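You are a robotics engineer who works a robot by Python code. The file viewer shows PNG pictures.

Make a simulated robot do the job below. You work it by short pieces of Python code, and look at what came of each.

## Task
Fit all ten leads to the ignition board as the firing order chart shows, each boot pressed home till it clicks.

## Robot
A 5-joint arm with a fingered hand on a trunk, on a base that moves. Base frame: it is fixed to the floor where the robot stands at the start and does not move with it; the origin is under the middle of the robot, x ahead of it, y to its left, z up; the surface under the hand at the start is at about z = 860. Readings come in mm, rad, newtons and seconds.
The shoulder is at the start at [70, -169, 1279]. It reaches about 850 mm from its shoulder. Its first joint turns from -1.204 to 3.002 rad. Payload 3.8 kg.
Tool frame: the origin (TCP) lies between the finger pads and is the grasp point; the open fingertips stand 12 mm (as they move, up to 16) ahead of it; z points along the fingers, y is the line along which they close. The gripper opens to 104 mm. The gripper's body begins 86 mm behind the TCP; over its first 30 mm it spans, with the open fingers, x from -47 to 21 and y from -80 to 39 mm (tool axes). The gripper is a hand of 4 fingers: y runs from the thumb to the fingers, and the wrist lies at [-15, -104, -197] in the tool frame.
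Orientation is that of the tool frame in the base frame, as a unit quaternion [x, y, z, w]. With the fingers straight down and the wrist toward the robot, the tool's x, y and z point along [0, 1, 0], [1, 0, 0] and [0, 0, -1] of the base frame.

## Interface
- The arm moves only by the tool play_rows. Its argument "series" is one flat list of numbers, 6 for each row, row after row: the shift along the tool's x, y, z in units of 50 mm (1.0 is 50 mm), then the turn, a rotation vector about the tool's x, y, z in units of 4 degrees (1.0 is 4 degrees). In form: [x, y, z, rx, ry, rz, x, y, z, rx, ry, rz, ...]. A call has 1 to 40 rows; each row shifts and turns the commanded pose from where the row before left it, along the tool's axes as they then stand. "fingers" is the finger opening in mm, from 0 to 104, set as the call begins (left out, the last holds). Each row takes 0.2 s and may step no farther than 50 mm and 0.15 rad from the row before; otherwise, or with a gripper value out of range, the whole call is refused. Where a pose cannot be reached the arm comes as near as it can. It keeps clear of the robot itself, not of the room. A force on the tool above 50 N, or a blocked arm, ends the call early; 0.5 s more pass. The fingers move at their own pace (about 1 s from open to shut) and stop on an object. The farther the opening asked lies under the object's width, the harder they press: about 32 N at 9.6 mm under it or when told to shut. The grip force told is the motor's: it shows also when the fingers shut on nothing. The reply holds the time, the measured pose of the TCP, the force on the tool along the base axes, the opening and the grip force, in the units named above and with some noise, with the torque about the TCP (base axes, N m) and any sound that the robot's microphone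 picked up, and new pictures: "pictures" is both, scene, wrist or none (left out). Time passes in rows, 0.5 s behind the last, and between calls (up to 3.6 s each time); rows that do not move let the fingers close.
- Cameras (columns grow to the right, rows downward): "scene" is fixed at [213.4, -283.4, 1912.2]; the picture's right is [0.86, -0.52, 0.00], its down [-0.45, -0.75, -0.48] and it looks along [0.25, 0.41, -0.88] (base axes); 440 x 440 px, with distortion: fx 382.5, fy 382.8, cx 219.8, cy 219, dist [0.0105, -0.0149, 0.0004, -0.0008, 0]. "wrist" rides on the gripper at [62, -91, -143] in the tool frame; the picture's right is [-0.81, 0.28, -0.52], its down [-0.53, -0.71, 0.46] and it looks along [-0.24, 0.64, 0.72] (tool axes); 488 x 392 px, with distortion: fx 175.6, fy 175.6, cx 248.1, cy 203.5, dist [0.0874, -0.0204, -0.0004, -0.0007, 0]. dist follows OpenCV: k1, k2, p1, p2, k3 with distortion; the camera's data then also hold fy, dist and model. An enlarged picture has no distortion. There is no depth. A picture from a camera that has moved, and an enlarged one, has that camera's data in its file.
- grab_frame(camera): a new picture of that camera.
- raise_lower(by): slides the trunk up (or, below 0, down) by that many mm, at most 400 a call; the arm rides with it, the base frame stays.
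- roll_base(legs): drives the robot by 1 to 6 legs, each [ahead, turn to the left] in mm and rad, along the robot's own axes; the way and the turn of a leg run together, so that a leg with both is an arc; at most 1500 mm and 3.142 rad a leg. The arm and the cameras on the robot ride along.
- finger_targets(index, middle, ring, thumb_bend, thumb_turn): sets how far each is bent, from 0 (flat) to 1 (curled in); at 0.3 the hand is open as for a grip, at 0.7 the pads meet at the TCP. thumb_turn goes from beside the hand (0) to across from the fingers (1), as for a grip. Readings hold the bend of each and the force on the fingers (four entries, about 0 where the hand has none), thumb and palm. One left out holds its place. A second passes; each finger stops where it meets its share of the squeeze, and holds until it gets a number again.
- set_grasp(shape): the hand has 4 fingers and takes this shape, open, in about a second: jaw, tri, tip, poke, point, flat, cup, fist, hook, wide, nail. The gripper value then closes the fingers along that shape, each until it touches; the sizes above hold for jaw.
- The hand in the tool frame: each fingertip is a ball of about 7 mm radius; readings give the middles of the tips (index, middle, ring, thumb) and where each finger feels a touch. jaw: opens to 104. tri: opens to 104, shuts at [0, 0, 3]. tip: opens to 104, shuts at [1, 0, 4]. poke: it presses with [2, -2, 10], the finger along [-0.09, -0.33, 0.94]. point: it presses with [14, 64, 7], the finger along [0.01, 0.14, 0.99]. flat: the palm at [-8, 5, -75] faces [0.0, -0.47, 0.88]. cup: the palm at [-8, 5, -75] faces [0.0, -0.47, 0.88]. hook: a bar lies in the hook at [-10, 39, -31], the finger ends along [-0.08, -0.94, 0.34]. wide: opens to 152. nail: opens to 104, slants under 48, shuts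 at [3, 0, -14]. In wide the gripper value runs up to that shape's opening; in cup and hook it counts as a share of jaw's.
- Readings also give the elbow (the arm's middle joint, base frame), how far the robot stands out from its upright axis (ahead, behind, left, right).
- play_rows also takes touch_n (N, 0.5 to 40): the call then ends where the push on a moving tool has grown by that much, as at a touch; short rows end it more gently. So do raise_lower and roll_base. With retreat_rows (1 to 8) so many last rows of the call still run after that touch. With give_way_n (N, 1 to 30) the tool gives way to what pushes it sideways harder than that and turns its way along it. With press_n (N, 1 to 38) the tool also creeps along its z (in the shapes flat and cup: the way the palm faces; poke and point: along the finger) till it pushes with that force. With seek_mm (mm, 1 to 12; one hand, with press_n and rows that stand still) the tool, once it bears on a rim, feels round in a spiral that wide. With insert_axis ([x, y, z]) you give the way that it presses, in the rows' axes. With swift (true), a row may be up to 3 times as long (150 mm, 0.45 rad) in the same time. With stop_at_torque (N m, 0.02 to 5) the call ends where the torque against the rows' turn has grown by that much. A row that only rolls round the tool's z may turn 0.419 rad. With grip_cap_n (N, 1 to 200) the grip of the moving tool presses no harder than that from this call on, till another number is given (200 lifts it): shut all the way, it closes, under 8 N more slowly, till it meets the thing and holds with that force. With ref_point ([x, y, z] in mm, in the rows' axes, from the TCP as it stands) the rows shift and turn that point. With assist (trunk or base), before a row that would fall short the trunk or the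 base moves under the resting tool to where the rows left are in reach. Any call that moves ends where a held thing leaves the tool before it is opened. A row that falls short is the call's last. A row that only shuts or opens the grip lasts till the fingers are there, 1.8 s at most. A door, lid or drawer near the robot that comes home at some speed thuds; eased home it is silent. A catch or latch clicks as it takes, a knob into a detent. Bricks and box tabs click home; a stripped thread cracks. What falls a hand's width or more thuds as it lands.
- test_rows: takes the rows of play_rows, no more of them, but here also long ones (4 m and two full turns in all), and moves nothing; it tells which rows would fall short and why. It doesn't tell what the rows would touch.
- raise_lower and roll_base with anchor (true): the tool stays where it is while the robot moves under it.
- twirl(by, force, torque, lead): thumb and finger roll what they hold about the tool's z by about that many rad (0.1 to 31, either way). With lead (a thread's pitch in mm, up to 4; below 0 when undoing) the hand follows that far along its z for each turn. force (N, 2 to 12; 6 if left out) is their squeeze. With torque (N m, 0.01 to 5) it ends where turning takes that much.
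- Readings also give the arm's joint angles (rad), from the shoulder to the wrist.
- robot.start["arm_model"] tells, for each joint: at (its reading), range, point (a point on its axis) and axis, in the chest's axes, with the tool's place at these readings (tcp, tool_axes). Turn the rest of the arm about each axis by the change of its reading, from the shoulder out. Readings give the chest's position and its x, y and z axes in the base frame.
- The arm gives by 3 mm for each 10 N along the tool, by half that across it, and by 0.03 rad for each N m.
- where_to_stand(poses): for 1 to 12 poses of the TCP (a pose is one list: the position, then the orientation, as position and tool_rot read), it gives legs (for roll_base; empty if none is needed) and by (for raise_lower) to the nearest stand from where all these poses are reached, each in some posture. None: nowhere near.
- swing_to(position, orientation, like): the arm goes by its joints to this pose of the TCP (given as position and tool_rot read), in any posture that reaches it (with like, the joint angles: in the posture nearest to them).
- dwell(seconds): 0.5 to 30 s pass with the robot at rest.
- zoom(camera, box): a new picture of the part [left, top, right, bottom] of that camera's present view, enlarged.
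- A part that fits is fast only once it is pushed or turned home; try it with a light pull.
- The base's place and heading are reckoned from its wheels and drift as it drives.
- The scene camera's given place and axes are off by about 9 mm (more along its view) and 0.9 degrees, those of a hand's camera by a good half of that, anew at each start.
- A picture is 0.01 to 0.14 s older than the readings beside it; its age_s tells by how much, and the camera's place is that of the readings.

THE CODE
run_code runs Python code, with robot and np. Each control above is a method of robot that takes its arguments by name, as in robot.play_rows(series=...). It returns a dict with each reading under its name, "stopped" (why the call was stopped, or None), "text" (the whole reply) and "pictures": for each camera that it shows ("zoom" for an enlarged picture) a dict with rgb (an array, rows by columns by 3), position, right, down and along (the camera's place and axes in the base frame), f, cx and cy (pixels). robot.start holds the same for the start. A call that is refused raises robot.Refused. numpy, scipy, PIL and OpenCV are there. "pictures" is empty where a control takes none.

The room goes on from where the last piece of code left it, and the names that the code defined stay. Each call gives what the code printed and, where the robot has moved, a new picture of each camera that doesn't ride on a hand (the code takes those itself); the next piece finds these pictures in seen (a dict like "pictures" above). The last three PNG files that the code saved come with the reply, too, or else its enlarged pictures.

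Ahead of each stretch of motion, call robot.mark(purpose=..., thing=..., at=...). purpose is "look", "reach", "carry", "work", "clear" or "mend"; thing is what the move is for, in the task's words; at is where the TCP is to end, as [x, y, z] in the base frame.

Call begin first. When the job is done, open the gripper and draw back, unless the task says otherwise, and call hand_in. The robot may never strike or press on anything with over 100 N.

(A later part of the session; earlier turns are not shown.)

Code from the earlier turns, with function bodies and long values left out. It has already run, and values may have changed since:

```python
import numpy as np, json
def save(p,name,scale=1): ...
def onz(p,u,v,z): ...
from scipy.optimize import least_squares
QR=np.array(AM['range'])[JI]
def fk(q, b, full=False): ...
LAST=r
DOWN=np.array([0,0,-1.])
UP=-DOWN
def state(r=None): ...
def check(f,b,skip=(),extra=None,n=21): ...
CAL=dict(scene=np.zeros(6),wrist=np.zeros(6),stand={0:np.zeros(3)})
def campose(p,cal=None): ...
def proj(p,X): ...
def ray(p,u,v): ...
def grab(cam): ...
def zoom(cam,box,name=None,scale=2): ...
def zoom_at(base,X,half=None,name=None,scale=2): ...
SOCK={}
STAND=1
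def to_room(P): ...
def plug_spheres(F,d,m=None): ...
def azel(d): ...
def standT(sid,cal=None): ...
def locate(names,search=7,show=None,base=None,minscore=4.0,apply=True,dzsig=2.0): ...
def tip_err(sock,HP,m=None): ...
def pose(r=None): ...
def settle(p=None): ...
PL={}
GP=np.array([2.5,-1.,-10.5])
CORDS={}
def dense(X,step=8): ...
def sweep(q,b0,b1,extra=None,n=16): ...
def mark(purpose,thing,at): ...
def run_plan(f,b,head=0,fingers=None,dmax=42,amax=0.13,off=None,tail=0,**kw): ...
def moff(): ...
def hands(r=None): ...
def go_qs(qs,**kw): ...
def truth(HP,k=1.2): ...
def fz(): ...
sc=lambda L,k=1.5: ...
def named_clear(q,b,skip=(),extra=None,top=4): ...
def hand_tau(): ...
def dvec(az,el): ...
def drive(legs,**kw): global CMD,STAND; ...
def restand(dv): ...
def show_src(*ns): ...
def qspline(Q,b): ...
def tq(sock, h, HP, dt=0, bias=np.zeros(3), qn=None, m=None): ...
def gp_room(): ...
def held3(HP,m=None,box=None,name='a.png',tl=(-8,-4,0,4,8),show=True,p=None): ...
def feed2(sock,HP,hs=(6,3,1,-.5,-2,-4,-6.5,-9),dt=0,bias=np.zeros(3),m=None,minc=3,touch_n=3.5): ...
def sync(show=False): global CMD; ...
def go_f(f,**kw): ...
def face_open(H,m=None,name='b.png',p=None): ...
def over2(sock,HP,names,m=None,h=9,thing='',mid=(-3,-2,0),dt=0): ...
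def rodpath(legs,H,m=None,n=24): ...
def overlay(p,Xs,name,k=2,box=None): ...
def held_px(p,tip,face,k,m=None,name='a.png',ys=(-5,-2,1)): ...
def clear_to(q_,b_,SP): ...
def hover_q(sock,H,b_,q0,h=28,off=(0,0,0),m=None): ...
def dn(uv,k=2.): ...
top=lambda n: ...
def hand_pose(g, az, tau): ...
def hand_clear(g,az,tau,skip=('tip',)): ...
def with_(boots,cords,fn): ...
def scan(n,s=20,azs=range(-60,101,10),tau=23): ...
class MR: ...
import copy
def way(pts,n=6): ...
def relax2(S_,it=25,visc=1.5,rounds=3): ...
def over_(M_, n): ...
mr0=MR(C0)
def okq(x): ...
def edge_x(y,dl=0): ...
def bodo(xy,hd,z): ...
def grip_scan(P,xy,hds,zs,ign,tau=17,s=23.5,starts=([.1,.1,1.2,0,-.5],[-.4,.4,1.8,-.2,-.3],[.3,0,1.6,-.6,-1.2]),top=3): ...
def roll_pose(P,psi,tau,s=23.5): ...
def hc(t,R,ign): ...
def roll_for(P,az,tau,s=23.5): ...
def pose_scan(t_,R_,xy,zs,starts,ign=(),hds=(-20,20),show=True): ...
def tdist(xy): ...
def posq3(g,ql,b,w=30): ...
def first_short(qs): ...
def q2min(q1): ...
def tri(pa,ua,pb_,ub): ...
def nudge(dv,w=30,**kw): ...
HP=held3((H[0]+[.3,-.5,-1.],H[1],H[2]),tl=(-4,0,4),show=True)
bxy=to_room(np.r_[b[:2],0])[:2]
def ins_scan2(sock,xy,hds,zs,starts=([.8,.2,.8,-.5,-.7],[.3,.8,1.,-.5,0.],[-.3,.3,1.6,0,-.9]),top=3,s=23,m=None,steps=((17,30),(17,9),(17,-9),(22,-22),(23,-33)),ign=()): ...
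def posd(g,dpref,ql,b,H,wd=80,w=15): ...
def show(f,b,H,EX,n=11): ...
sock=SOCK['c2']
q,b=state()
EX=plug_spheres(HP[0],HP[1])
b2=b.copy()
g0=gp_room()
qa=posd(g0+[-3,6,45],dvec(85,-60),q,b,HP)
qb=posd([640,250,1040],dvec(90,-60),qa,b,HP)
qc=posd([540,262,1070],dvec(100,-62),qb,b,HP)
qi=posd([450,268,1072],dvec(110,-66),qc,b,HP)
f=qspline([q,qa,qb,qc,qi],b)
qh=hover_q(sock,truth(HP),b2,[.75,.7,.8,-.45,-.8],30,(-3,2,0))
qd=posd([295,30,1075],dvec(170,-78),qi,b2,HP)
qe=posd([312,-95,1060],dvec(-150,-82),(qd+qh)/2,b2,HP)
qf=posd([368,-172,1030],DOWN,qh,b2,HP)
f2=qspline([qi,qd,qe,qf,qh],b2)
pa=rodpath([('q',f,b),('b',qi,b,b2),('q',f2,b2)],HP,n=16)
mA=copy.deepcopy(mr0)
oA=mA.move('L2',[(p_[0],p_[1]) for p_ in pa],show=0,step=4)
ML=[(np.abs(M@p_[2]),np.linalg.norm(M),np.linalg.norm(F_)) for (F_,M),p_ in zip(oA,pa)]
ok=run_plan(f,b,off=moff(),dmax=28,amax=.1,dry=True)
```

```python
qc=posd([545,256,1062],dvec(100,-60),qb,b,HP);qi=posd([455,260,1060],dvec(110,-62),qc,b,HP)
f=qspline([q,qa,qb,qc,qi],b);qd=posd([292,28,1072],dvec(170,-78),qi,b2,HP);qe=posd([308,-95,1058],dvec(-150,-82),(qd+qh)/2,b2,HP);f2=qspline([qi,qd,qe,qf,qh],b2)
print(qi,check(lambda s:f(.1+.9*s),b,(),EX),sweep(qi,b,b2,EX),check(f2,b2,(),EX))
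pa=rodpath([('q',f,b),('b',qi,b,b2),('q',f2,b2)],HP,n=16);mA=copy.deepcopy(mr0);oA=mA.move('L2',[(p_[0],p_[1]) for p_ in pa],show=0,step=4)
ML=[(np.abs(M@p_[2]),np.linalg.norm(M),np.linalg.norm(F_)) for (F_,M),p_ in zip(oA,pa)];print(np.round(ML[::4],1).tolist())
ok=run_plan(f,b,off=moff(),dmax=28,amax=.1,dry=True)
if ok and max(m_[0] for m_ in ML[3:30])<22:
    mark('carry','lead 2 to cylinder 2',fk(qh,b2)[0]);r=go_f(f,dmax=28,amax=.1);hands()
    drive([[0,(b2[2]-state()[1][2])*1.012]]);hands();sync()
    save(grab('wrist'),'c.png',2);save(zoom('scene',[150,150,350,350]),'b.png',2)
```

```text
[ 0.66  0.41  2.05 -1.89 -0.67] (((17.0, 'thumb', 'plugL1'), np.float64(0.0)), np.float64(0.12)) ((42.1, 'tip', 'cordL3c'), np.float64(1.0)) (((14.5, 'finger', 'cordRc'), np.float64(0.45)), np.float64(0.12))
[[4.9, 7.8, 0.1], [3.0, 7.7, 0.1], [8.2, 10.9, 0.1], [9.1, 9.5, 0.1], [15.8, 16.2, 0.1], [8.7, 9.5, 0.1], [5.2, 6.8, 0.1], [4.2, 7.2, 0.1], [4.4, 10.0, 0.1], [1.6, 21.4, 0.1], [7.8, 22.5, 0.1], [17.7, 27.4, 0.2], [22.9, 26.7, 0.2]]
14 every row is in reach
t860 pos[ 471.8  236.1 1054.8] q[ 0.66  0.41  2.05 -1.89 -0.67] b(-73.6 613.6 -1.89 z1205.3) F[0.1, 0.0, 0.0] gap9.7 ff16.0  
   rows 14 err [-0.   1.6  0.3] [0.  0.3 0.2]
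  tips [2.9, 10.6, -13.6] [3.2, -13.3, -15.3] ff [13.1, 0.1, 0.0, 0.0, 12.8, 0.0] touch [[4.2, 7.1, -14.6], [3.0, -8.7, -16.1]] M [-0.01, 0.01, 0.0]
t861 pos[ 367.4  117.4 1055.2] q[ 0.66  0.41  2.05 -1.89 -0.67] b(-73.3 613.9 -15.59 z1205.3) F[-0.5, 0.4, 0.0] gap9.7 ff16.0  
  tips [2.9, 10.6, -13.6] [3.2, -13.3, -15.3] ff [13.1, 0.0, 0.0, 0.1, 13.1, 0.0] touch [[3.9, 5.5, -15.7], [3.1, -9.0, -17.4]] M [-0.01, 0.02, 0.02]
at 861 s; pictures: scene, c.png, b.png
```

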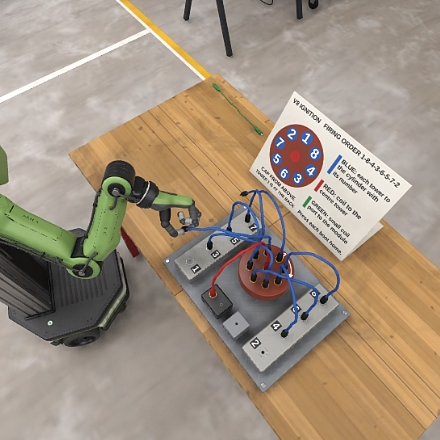

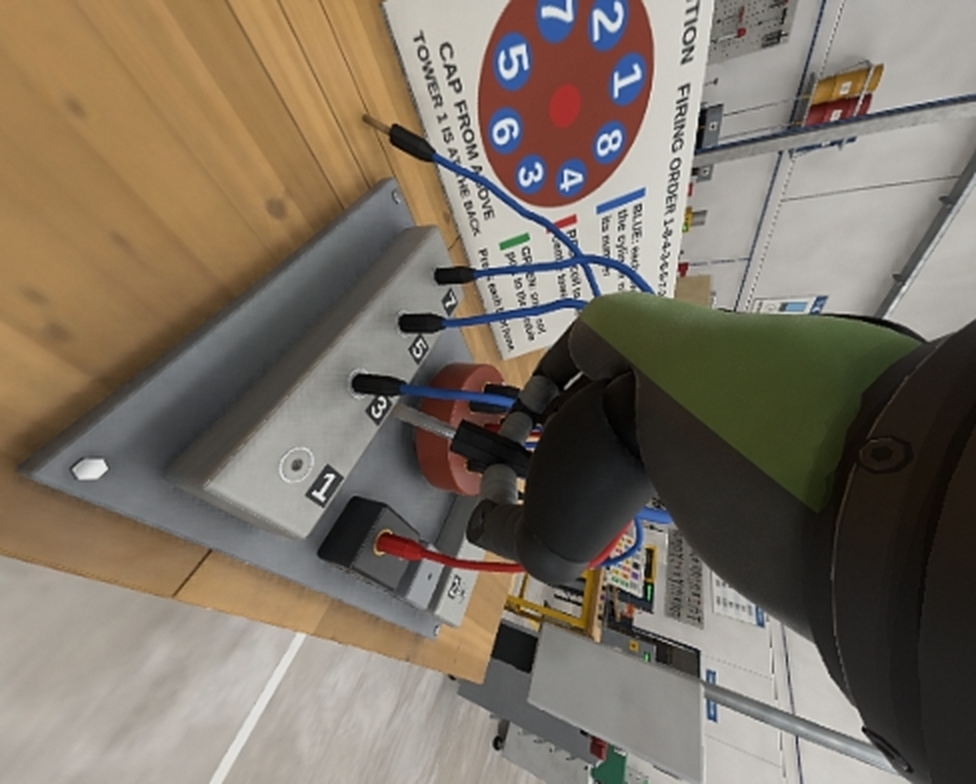

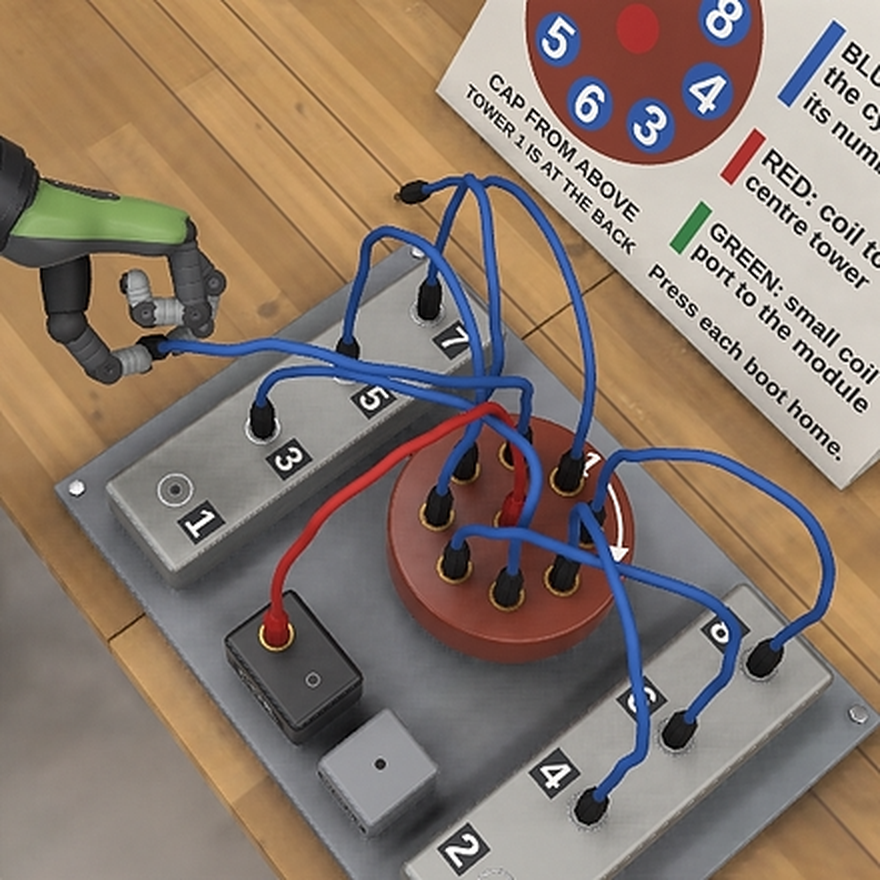

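```python
locate(['c1','gm','c2'],search=14,dzsig=1.0,minscore=3.3,show='a.png');locate(['c1','gm','c2'],search=5,dzsig=1.0,minscore=3.3)
HP=held3(HP,tl=(-4,0,4),show=False,name='b.png');q,b=state();print(to_room(np.r_[b[:2],0]),np.degrees(b[2]+CAL['stand'][STAND][2]))
qh=hover_q(sock,truth(HP),b,qh,30,(-3,2,0))
qd=posd([288,28,1072],dvec(170,-78),qd,b,HP);qe=posd([303,-95,1058],dvec(-150,-82),qe,b,HP);qf=posd([364,-170,1032],DOWN,qh,b,HP)
f2=qspline([q,qd,qe,qf,qh],b);show(f2,b,HP,EX,9);print(check(f2,b,(),EX,41));run_plan(f2,b,off=moff(),dmax=28,amax=.1,dry=True)
pw=grab('wrist');overlay(pw,[(np.array([SOCK[n] for n in SOCK]),(255,255,0)),(dense(CORDS['Rc'],10),(0,255,0)),(dense(CORDS['L3c'],10),(0,255,255))],'c.png')
```

```text
locate: shift [ 2.43 -2.31 -0.14] turn 0.30 {'c1': 0.04, 'gm': 0.24, 'c2': 0.13}
locate: shift [ 0.01 -0.01 -0.02] turn 0.00 {'c1': 0.03, 'gm': 0.24, 'c2': 0.14}
held s 23.3 axis-GP [ 1.4  0.4 -5.1] mid -1.4 tau 15.6 dy 0.007 tip [55.24 -0.2  -1.28] n 3
[-101.65  605.03   -0.61] -13.130683227372547
hover [ 0.71  0.74  0.97 -0.52 -0.86] 0.0 [-92. -16.] sv78 [(19, 'finger', 'cordL4c'), (34, 'wrist', 'cordRc'), (38, 'finger', 'bootc4')]
0.00 [ 359.  137. 1061.] [ 0.66  0.41  2.05 -1.89 -0.67] z -93 d [ 99. -59.] [(41, 'tip', 'cordL3c'), (81, 'plug', 'bootc3')]
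0.12 [ 318.   85. 1062.] [ 0.52  0.58  2.12 -1.79 -0.73] z -95 d [114. -71.] [(48, 'finger', 'cordL3c'), (81, 'tip', 'cordRc')]
0.25 [ 293.   45. 1070.] [ 0.4   0.75  2.15 -1.66 -0.75] z -95 d [151. -77.] [(52, 'tip', 'cordRc'), (75, 'finger', 'cordL3c')]
0.38 [ 287.    3. 1072.] [ 0.32  0.88  2.08 -1.48 -0.72] z -94 d [-176.  -77.] [(29, 'finger', 'cordRc'), (87, 'plug', 'bootcoil')]
0.50 [ 294.  -49. 1065.] [ 0.28  0.95  1.92 -1.27 -0.65] z -94 d [-161.  -79.] [(21, 'finger', 'cordRc'), (86, 'finger', 'bootcoil')]
0.62 [ 306. -102. 1057.] [ 0.33  0.96  1.71 -1.06 -0.62] z -93 d [-155.  -82.] [(37, 'palm', 'cordRc'), (89, 'plug', 'mod')]
0.75 [ 330. -142. 1049.] [ 0.45  0.89  1.48 -0.89 -0.67] z -92 d [-150.  -87.] [(56, 'palm', 'cordRc'), (74, 'plug', 'mod')]
0.88 [ 362. -168. 1034.] [ 0.6   0.8   1.24 -0.71 -0.76] z -91 d [-134.  -90.] [(44, 'cuff', 'cordRc'), (48, 'finger', 'cordL4c')]
1.00 [ 382. -192. 1005.] [ 0.71  0.74  0.97 -0.52 -0.86] z -89 d [138. -90.] [(19, 'finger', 'cordL4c'), (30, 'plug', 'bankR')]
(((17.7, 'finger', 'cordRc'), np.float64(0.45)), np.float64(0.12))
16 every row is in reach
at 861 s; pictures: scene, a.png, b.png, c.png
```

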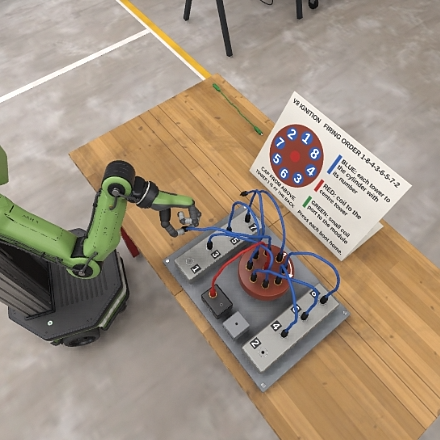

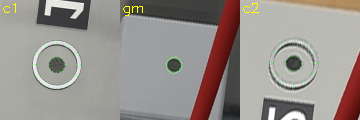

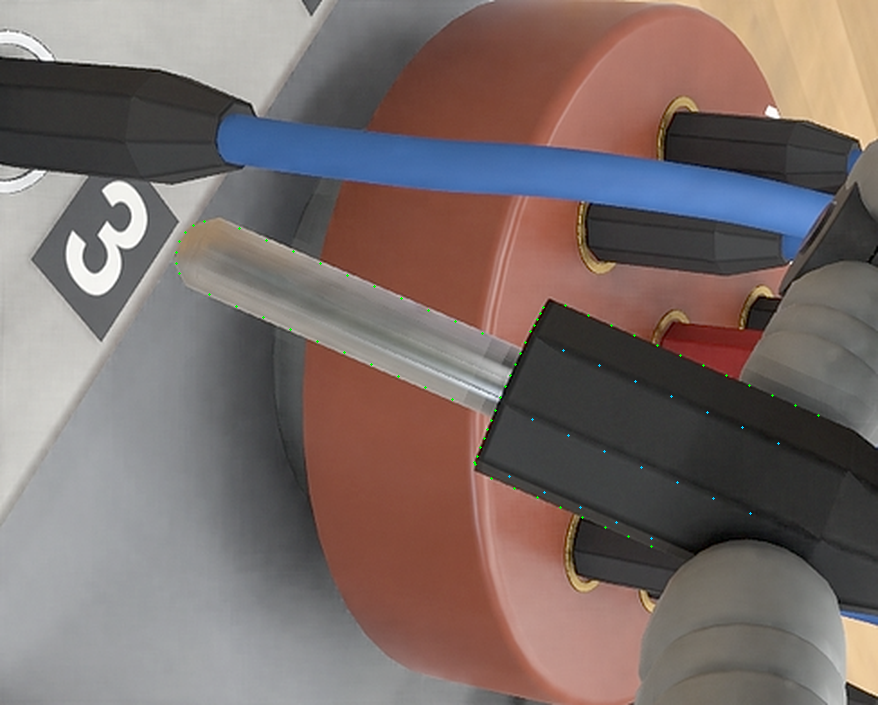

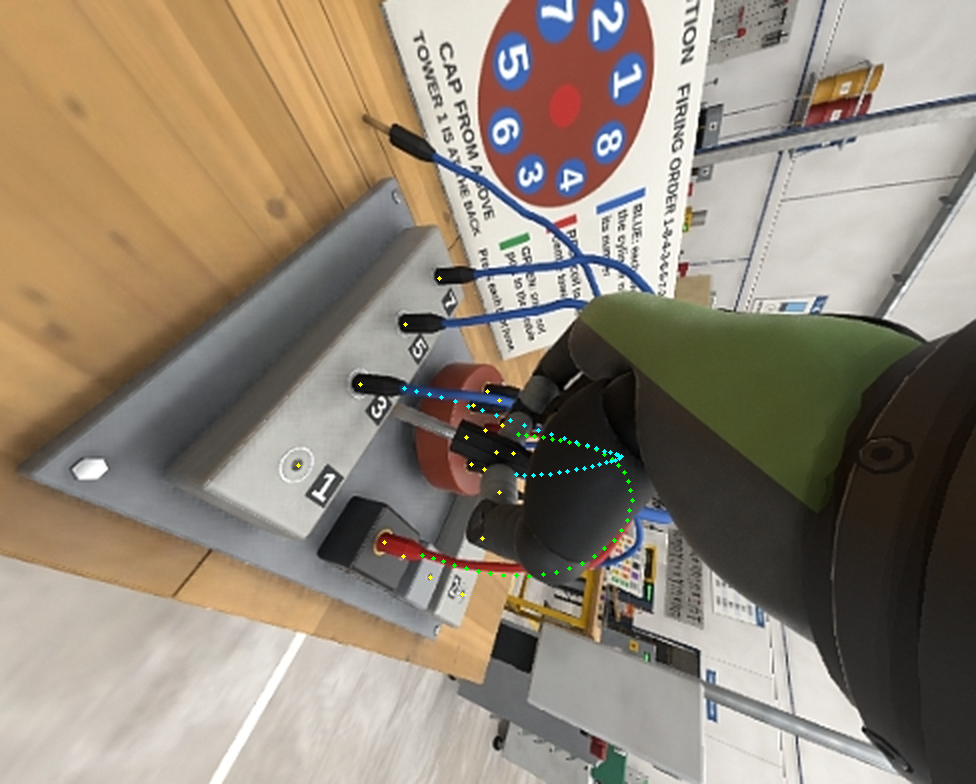

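```python
mark('carry','lead 2 to cylinder 2',fk(qh,b)[0]);r=go_f(f2,dmax=28,amax=.1);hands();settle()
HP=held3(HP,tl=(-4,0,4),show=False);face_open(HP)
locate(['c2','gm'],dzsig=.8,minscore=3.3)
print('tip-socket',tip_err(sock,truth(HP)));print(fz(),hand_tau())
p=grab('wrist');save(p,'c.png',2)
```

```text
t866 pos[ 375.9 -214.3 1006. ] q[ 0.71  0.74  0.98 -0.53 -0.86] b(-73.7 613.6 -15.55 z1205.3) F[-0.1, -0.1, -0.8] gap8.1 ff15.6  
   rows 16 err [-0.5  0.1  0.6] [0.1 0.1 0.1]
  tips [4.2, 10.6, -14.1] [2.1, -13.7, -14.5] ff [15.7, 0.0, 0.1, 0.2, 15.9, 0.1] touch [[4.1, 6.1, -14.9], [2.9, -9.0, -15.6]] M [-0.05, 0.02, 0.04]
held s 23.3 axis-GP [ 1.8  0.2 -5.1] mid -1.5 tau 19.3 dy 0.046 tip [54.58  1.67  2.  ] n 2
face opens -12.0 (model -7.5) shift -0.76 rms 0.187 n 40
locate: shift [ 1.11 -0.13  0.33] turn -0.16 {'c2': 0.02, 'gm': 0.02}
tip-socket [-1.07 -1.61 30.8 ]
[-0.1 -0.1 -0.8] 15.705082289275376
at 867 s; pictures: scene, a.png, b.png, c.png
```

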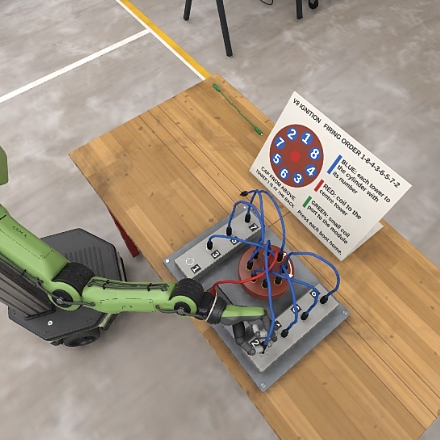

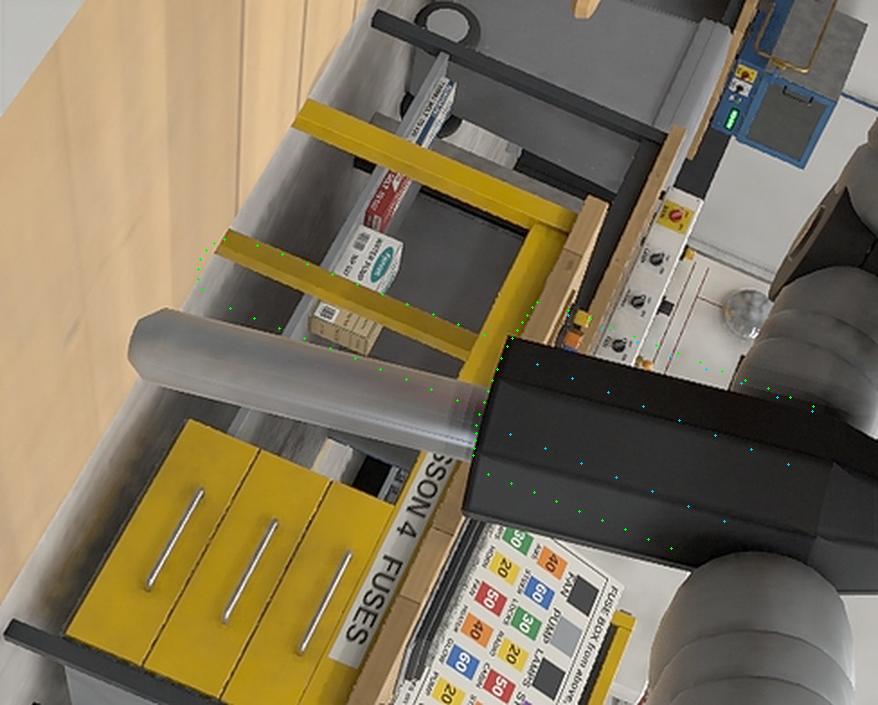

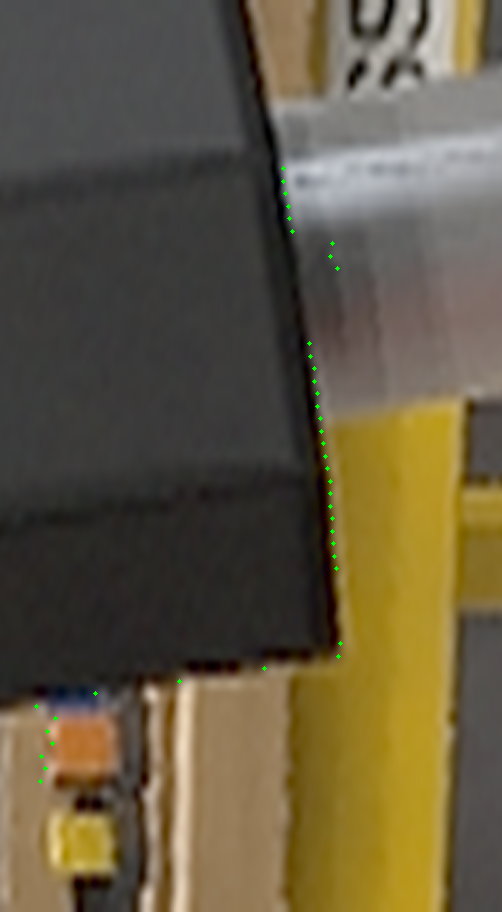

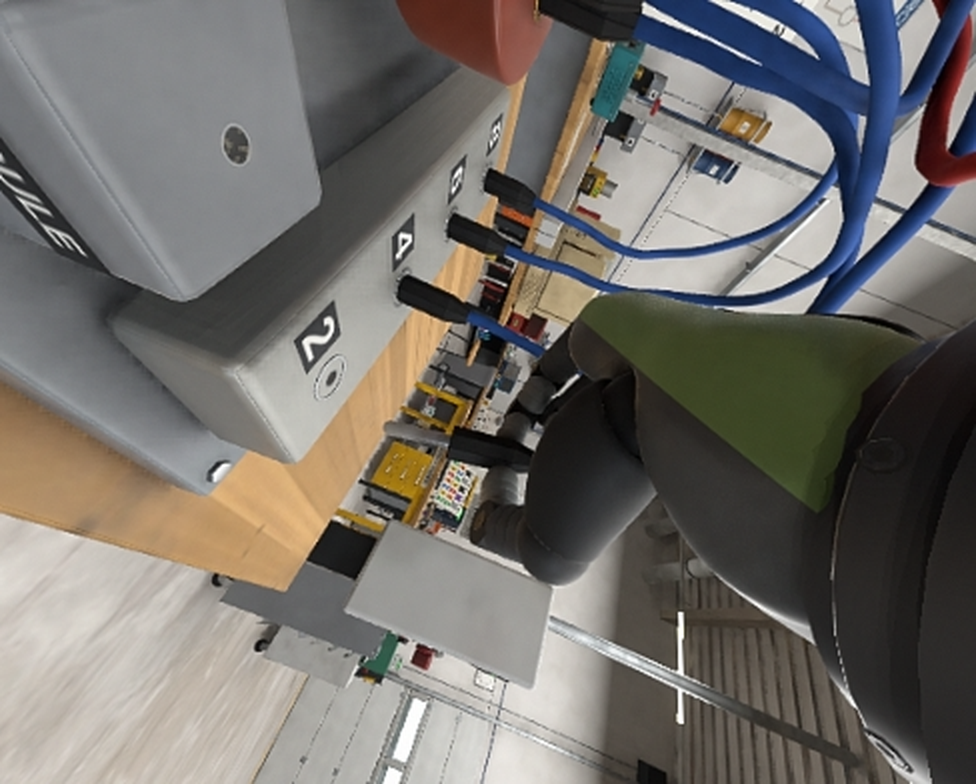

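```python
def held_full(tip,face,k=2,m=None,ys=(-6,-4,-2)):
    settle();w=grab('wrist');o_,vt=ray(w,*sc(tip,k));_,vf=ray(w,*sc(face,k));Pt,Pf_=o_+vt/np.linalg.norm(vt)*165,o_+vf/np.linalg.norm(vf)*165
    p_=zoom_at(w,Pt*.25+Pf_*.75,41);return held_px(p_,proj(p_,Pt)[0],proj(p_,Pf_)[0],1,m,'c.png',ys)
H4=held_full((384.5,427),(451,443))
H5=held3(H4,tl=(-4,-2,0,2,4),show=True);face_open(H5);print(tip_err(sock,truth(H5)))
```

```text
93 s 23.5 axis-GP [ 2.5 -0.9 -6.7] mid -1.5 tau 21.3 dy -0.121 fit 82/83 0.12 tip [54.46 -8.35  2.14] dir [-142.  -81.]
89 s 23.5 axis-GP [ 2.4 -0.7 -6.5] mid -1.5 tau 21.2 dy -0.123 fit 79/81 0.12 tip [54.44 -8.32  2.24] dir [-143.  -81.]
89 s 23.5 axis-GP [ 2.4 -0.7 -6.5] mid -1.5 tau 21.2 dy -0.123 fit 79/81 0.12 tip [54.44 -8.32  2.24] dir [-143.  -81.]
89 s 23.5 axis-GP [ 2.4 -0.7 -6.5] mid -1.5 tau 21.2 dy -0.123 fit 79/81 0.12 tip [54.44 -8.32  2.24] dir [-143.  -81.]
-4 s 23.6 axis-GP [ 2.3 -0.6 -6.2] mid -1.5 tau 21.1 dy -0.125 tip [54.42 -8.25  2.38] kinds [(15, 20), (19, 26), (0, 10), (7, 7), (17, 17)] rms 0.099 sc 41.7
-2 s 23.6 axis-GP [ 2.3 -0.6 -6.2] mid -1.5 tau 21.1 dy -0.125 tip [54.42 -8.25  2.38] kinds [(15, 20), (19, 26), (0, 10), (7, 7), (17, 17)] rms 0.099 sc 41.7
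0 s 23.6 axis-GP [ 2.3 -0.6 -6.2] mid -1.5 tau 21.1 dy -0.125 tip [54.42 -8.25  2.38] kinds [(15, 20), (19, 26), (0, 10), (7, 7), (17, 17)] rms 0.099 sc 41.7
2 s 23.6 axis-GP [ 2.3 -0.6 -6.2] mid -1.5 tau 21.1 dy -0.125 tip [54.42 -8.25  2.38] kinds [(15, 20), (19, 26), (0, 10), (7, 7), (17, 17)] rms 0.099 sc 41.7
4 s 23.6 axis-GP [ 2.3 -0.6 -6.2] mid -1.5 tau 21.1 dy -0.125 tip [54.42 -8.25  2.38] kinds [(15, 20), (19, 26), (0, 10), (7, 7), (17, 17)] rms 0.099 sc 41.7
held s 23.6 axis-GP [ 2.3 -0.6 -6.2] mid -1.5 tau 21.1 dy -0.125 tip [54.42 -8.25  2.38] n 5
face opens -3.6 (model -3.8) shift 0.07 rms 0.085 n 45
[-11.02  -2.05  30.89]
at 867 s; pictures: c.png, a.png, b.png
```

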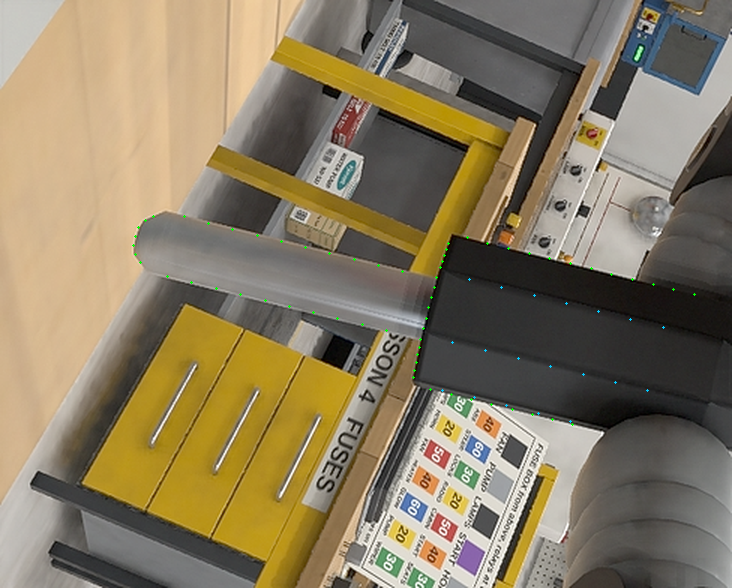

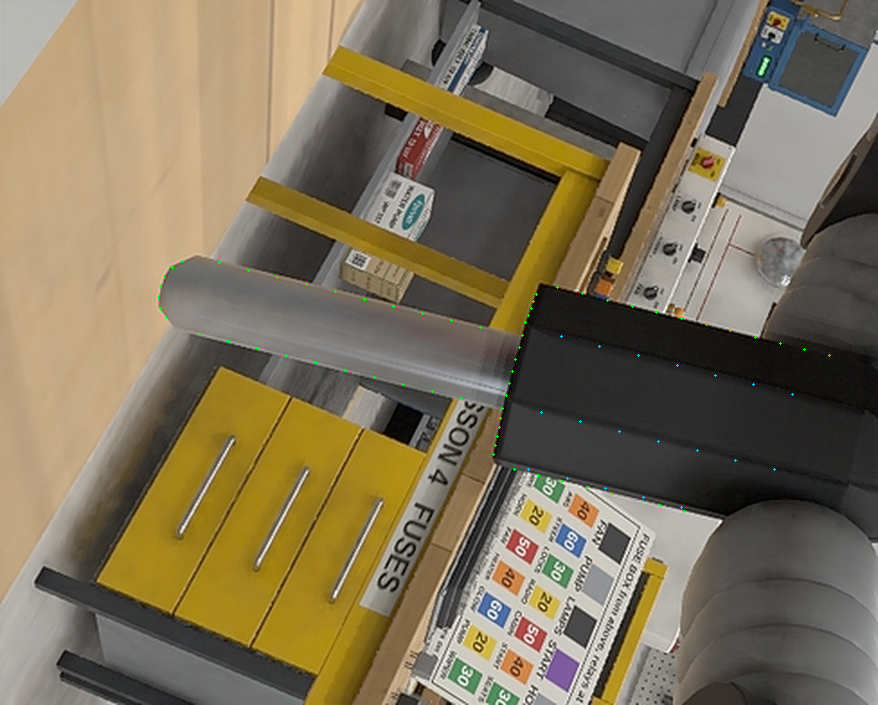

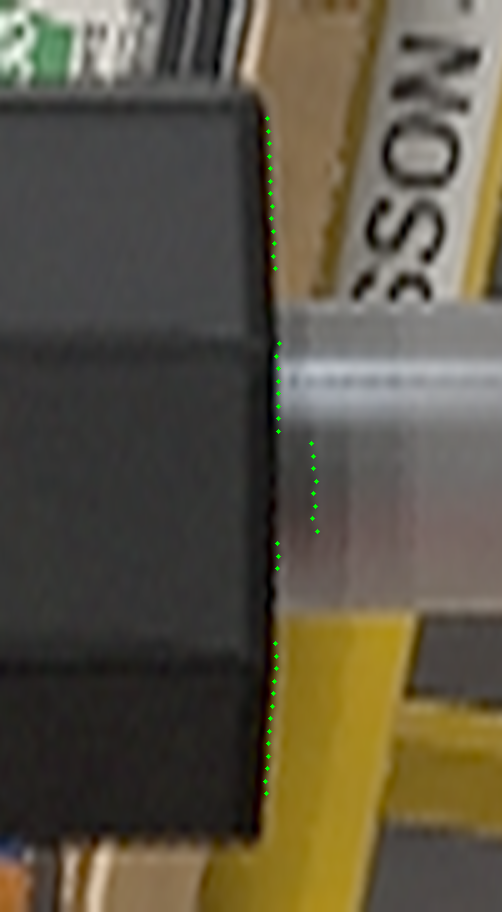

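```python
HP=H5;show_src('shift_qs','tilted','hand_tau','yhand');q,b=state()
for h in(9,-2,-9):
    x=tq(sock,h,truth(HP),0);print(h,x,round(azel(fk(x,b)[1][:,2])[0]),named_clear(x,b,(),None,4))
```

```text
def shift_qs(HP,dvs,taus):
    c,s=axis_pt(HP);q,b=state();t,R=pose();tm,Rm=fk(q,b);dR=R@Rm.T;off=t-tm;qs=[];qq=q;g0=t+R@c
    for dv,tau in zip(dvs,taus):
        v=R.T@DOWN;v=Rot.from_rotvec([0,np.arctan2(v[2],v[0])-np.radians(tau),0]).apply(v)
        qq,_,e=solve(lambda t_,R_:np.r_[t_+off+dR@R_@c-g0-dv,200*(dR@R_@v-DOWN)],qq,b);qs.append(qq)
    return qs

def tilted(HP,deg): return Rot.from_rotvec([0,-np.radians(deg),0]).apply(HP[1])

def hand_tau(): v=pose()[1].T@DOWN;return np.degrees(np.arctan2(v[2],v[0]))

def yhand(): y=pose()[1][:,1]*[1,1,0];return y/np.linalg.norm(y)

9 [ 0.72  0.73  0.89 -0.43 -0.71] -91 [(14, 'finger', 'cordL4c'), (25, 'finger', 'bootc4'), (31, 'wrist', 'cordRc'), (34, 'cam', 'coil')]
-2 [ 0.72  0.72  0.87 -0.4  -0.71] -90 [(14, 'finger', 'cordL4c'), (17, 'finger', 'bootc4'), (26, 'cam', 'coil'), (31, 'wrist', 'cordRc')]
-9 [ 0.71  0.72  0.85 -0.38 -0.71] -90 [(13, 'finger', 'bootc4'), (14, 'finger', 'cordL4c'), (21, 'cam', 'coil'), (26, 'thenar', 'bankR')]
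at 867 s; pictures: none, as the robot has not moved
```

```python
H2=over2(sock,HP,['c2','gm'],thing='lead 2 to cylinder 2')
print(fz(),hand_tau())
```

```text
[[(16, 'finger', 'cordL4c'), (35, 'wrist', 'cordRc')], [(14, 'finger', 'cordL4c'), (25, 'finger', 'bootc4')]]
t869 pos[ 380.3 -217.5  983.1] q[ 0.72  0.73  0.9  -0.43 -0.71] b(-73.6 613.7 -15.55 z1205.3) F[0.7, 0.5, 0.2] gap7.5 ff13.6  
   rows 7 err [ 0.6 -0.  -0. ] [0.1 0.  0.1]
  tips [4.5, 9.9, -11.9] [0.9, -14.0, -14.9] ff [9.7, 0.0, 0.0, 0.2, 11.3, 0.0] touch [[3.7, 5.6, -14.5], [3.1, -9.7, -16.2]] M [-0.03, 0.05, 0.04]
held s 23.6 axis-GP [ 2.2 -0.7 -5.8] mid -2.0 tau 21.5 dy -0.134 tip [54.09 -8.87  3.15] n 3
face opens -1.0 (model -3.9) shift 0.46 rms 0.142 n 45
locate: shift [-0.21 -0.61  0.15] turn -0.21 {'c2': 0.02, 'gm': 0.03}
tip-socket [-0.81 -0.66  8.71] with the former fit [-0.18  0.17  8.75]
[0.7 0.5 0.2] 21.049830097001415
at 869 s; pictures: scene, a.png, b.png
```

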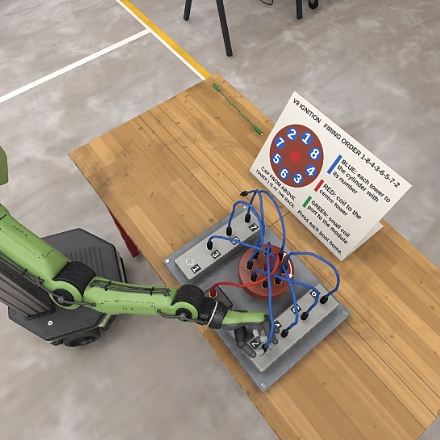

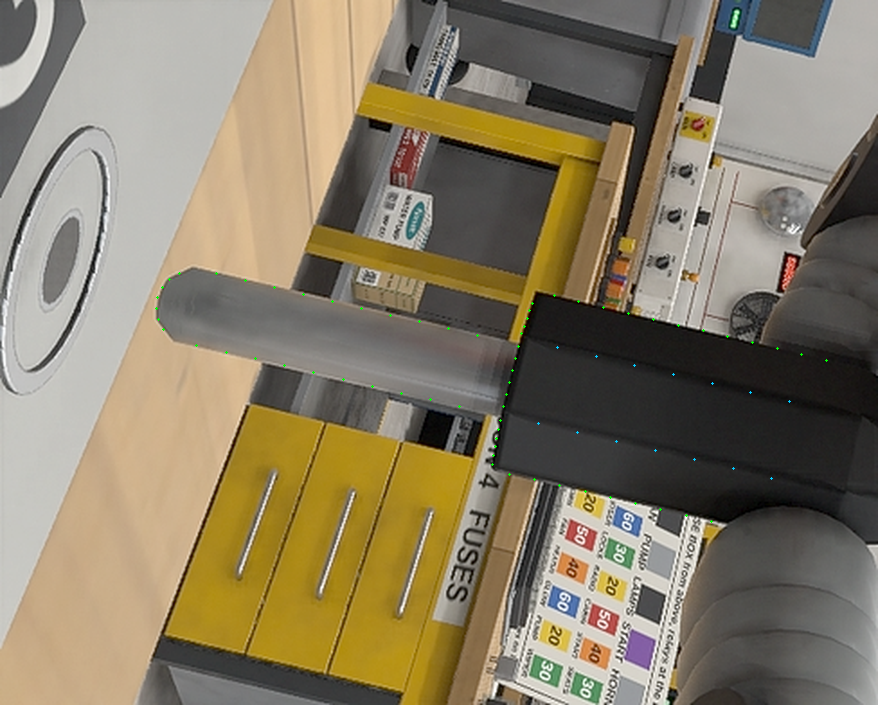

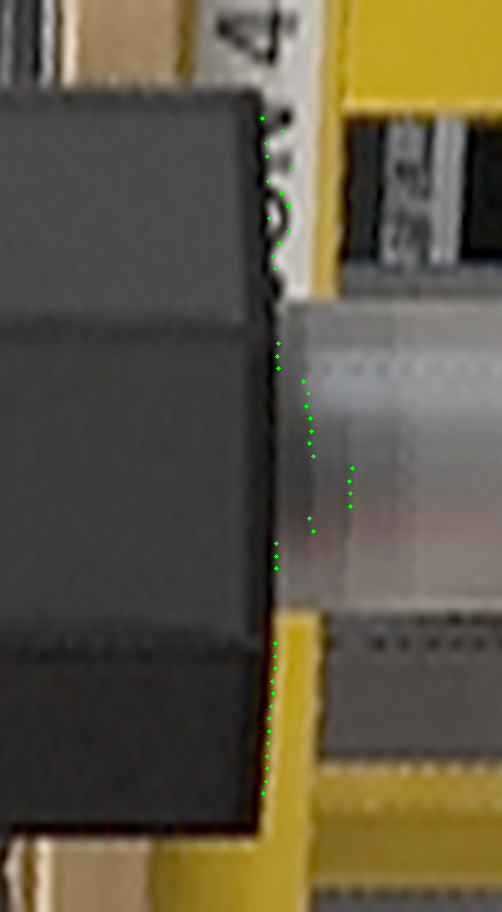

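```python
HP=H2;sync()
mark('work','press lead 2 into cylinder 2',pose()[0]-[0,0,35])
r=feed2(sock,HP,hs=(6,3,1,-.5,-2,-4,-7,-10,-13))
```

```text
clear (12, 'finger', 'bootc4')
t871 pos[ 380.3 -217.   972.8] q[ 0.71  0.72  0.87 -0.4  -0.7 ] b(-73.7 614.1 -15.55 z1205.2) F[1.4, 1.3, 0.8] gap7.4 ff16.3 | STOP: stopped in row 8: the force on the tool changed by as much as was aske 
   rows 9 err [ 0.1  0.1 11.4] [ 0.3 -0.2  0.2]
  tips [4.1, 10.1, -14.0] [0.9, -14.0, -14.9] ff [15.0, 0.0, 0.0, 0.0, 16.4, 0.0] touch [[3.8, 6.2, -15.0], [2.7, -8.7, -15.9]] M [-0.05, 0.04, 0.0]
tip-socket [ 1.19 -0.49 -0.17]
at 871 s; pictures: scene, a.png
```

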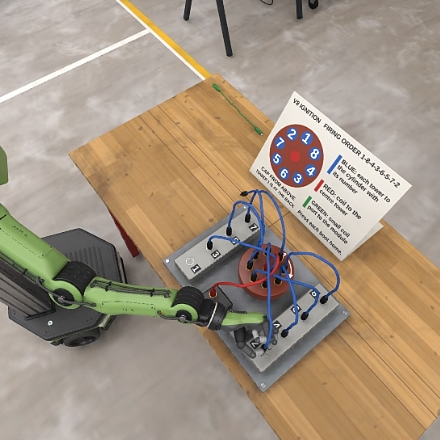

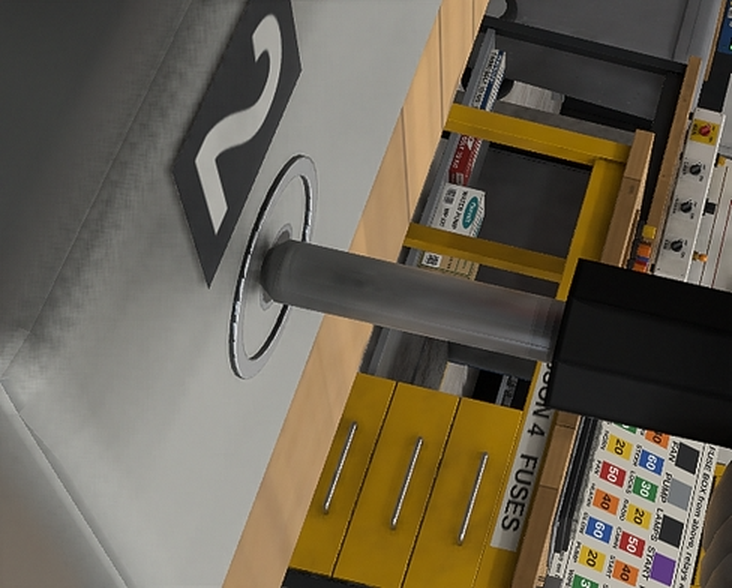

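```python
H3=held3(HP,tl=(-4,-2,0,2,4),show=True);face_open(H3)
locate(['gm'],dzsig=.6,minscore=3.3,apply=False)
print(tip_err(sock,truth(H3)),tip_err(sock,H3),LAST['wrist_force'],LAST['moment'])
pw=zoom_at(grab('wrist'),sock+[0,0,2],14);an=np.linspace(0,2*np.pi,40);ring=lambda r_:sock+np.c_[r_*np.cos(an),r_*np.sin(an),0*an]
overlay(pw,[(ring(3.5),(255,255,0)),(ring(10),(255,0,0))],'c.png',2)
```

```text
-4 s 24.2 axis-GP [ 1.7 -0.  -5.6] mid -2.0 tau 17.2 dy -0.195 tip [ 55.02 -11.61  -0.41] kinds [(20, 20), (19, 26), (0, 10), (3, 7), (12, 18)] rms 0.106 sc 37.5
-2 s 23.7 axis-GP [ 2.  -0.3 -6. ] mid -2.0 tau 19.1 dy -0.173 tip [ 54.49 -10.65   0.79] kinds [(19, 20), (18, 26), (0, 10), (4, 7), (17, 18)] rms 0.091 sc 45.5
0 s 23.4 axis-GP [ 2.1 -0.3 -5.9] mid -2.0 tau 20.6 dy -0.156 tip [53.98 -9.69  2.17] kinds [(20, 20), (18, 26), (0, 10), (7, 7), (17, 18)] rms 0.091 sc 48.9
2 s 23.4 axis-GP [ 2.1 -0.3 -5.9] mid -2.0 tau 20.6 dy -0.156 tip [53.98 -9.68  2.17] kinds [(20, 20), (18, 26), (0, 10), (7, 7), (17, 18)] rms 0.091 sc 48.9
4 s 23.4 axis-GP [ 2.1 -0.3 -5.9] mid -2.0 tau 20.6 dy -0.156 tip [53.98 -9.68  2.17] kinds [(20, 20), (18, 26), (0, 10), (7, 7), (17, 18)] rms 0.091 sc 48.9
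held s 23.4 axis-GP [ 2.1 -0.3 -5.9] mid -2.0 tau 20.2 dy -0.161 tip [54.11 -9.93  1.83] n 4
face opens -0.4 (model -1.9) shift 0.38 rms 0.157 n 45
locate: shift [-2.84  1.72 -0.02] turn 0.00 {'gm': 0.0}
[0.1  0.78 0.14] [-0.52  1.8   0.17] [1.4, 1.3, 0.8] [-0.05, 0.04, 0.0]
at 871 s; pictures: a.png, b.png, c.png
```

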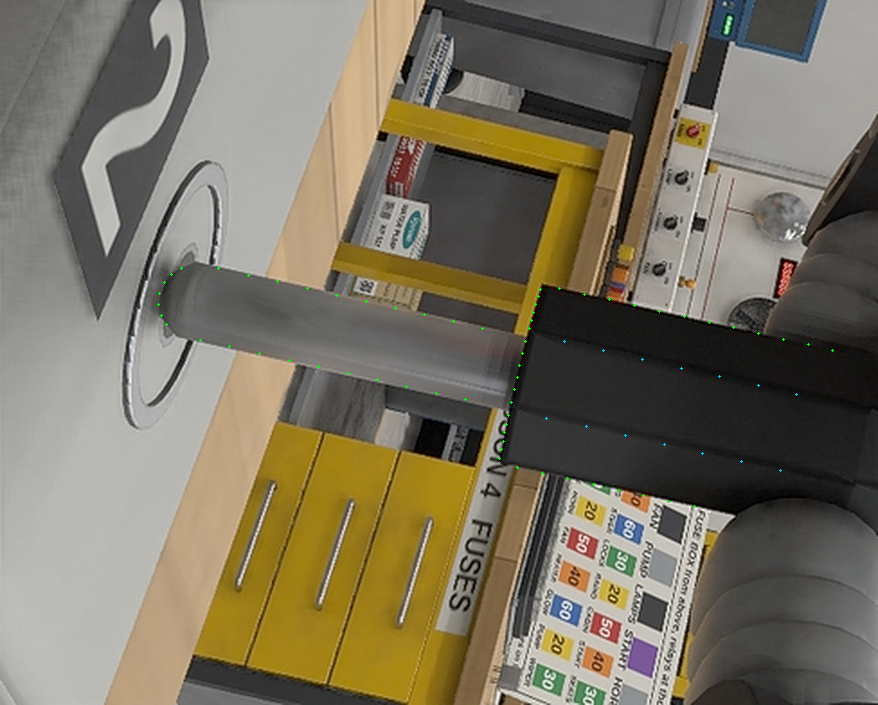

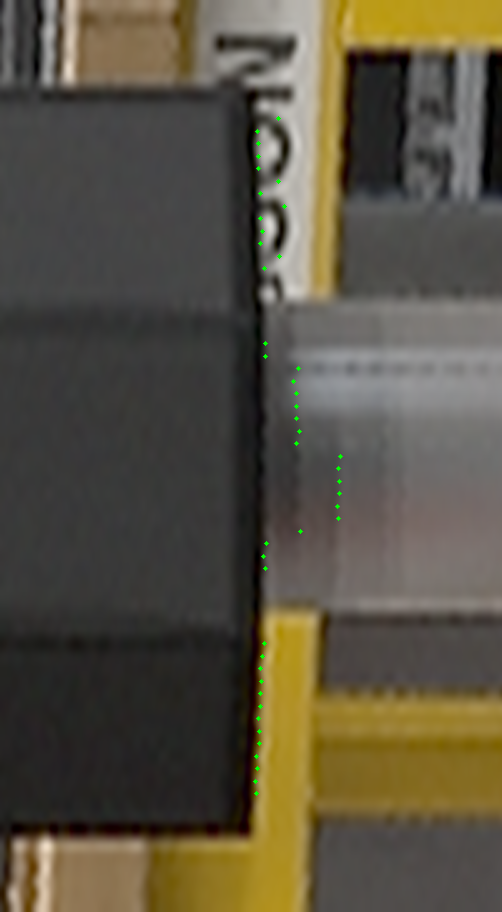

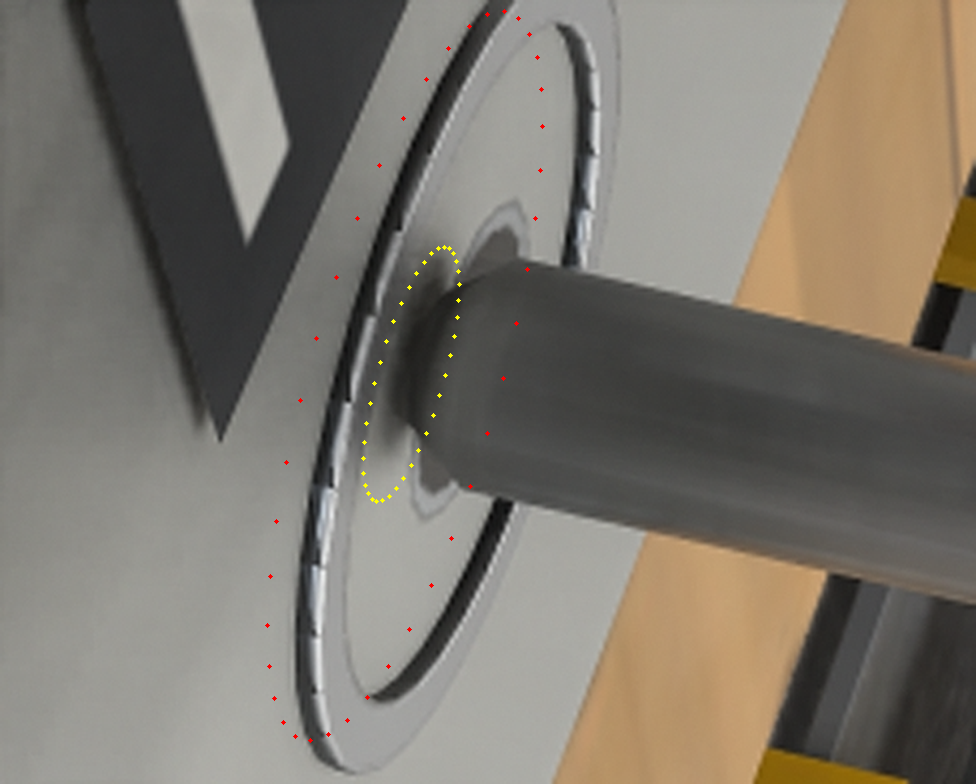

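```python
H3=held3(HP,tl=(0,2,4),show=False,name=None);t,R=pose();tp=to_room(t+R@(truth(H3)[0]+30*H3[1]));O=campose(pw)[0]
hole=onz(pw,*sc((470,361),2),tp[2]);apex=onz(pw,*sc((413,366),2),tp[2]);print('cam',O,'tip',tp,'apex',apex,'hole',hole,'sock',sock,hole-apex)
# ring size check
for dz in(0,.8,1.6):
    hh=onz(pw,*sc((470,361),2),922+dz);e1=np.cross(hh-O,UP);e1/=np.linalg.norm(e1);print(dz,hh,'dist %.1f'%np.linalg.norm(hh-O),'ring r',np.linalg.norm(onz(pw,*sc((345,772),2),922+dz+.5)-hh).round(2))
show_src('observe','toolpose');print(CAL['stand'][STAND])
```

```text
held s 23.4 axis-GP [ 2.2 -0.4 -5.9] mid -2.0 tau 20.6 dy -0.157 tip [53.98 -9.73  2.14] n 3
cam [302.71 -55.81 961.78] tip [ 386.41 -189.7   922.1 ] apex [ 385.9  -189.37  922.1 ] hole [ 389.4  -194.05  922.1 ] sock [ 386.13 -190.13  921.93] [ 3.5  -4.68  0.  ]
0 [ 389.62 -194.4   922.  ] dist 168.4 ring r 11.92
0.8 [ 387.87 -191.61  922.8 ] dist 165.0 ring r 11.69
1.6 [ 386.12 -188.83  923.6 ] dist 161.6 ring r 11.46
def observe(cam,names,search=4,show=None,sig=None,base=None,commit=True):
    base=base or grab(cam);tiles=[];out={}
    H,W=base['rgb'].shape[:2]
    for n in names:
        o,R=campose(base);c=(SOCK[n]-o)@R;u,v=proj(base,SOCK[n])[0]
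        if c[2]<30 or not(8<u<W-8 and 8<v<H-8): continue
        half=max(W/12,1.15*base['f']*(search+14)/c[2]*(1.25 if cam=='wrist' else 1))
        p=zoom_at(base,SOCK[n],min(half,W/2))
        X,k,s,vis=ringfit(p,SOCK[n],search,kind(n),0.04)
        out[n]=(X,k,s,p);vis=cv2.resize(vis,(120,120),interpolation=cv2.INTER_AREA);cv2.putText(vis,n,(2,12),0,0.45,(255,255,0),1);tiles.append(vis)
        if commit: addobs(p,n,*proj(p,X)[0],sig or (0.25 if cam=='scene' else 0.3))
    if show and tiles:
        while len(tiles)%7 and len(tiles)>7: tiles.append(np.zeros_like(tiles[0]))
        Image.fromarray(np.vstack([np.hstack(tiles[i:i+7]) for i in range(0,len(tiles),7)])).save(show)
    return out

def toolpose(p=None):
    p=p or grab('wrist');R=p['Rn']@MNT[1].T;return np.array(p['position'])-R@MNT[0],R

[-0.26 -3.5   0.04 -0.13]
at 871 s; pictures: 3098_zoom.png
```

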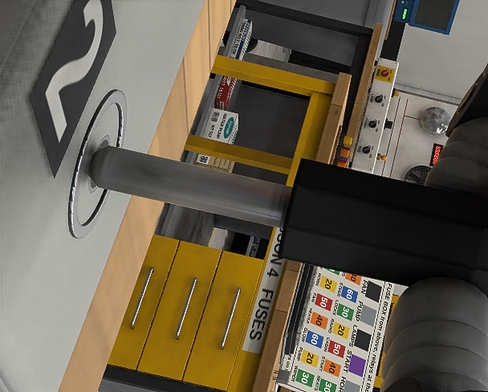

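```python
HP=H3;restand(sock-hole+ (apex-tp)*.5);sync();e=tip_err(sock,truth(HP));print(e);H=truth(HP)
qs=[];qq=None
for h,k in((1.6,1),(2.4,.6),(2.4,0),(1.6,0),(.6,0),(-.8,0),(-2.5,0),(-5,0),(-8,0),(-11,0)): qq=tq(sock,h,H,0,e*[k,k,0],qq);qs.append(qq)
mark('mend','aim lead 2 at the hole of cylinder 2',fk(qs[-1],state()[1])[0]);r=go_qs(qs,touch_n=3.5);hands();settle();print('tip-socket',tip_err(sock,H))
_=zoom_at(grab('wrist'),sock+[0,0,10],41,'a.png',1.5)
```

```text
[-3.24  4.52  0.17]
t873 pos[ 382.  -221.   963.1] q[ 0.72  0.71  0.8  -0.31 -0.7 ] b(-73.7 615.1 -15.56 z1205.4) F[-0.4, 0.9, 2.5] gap7.3 ff16.3  
   rows 10 err [-0.7  0.2  2.4] [ 0.1 -0.2  0.1]
  tips [4.1, 10.1, -14.0] [0.9, -14.0, -14.9] ff [14.7, 0.0, 0.1, 0.0, 16.5, 0.1] touch [[4.8, 5.9, -15.0], [2.7, -8.8, -15.3]] M [0.01, 0.05, 0.03]
tip-socket [ -0.74   0.95 -10.28]
at 873 s; pictures: scene, a.png
```

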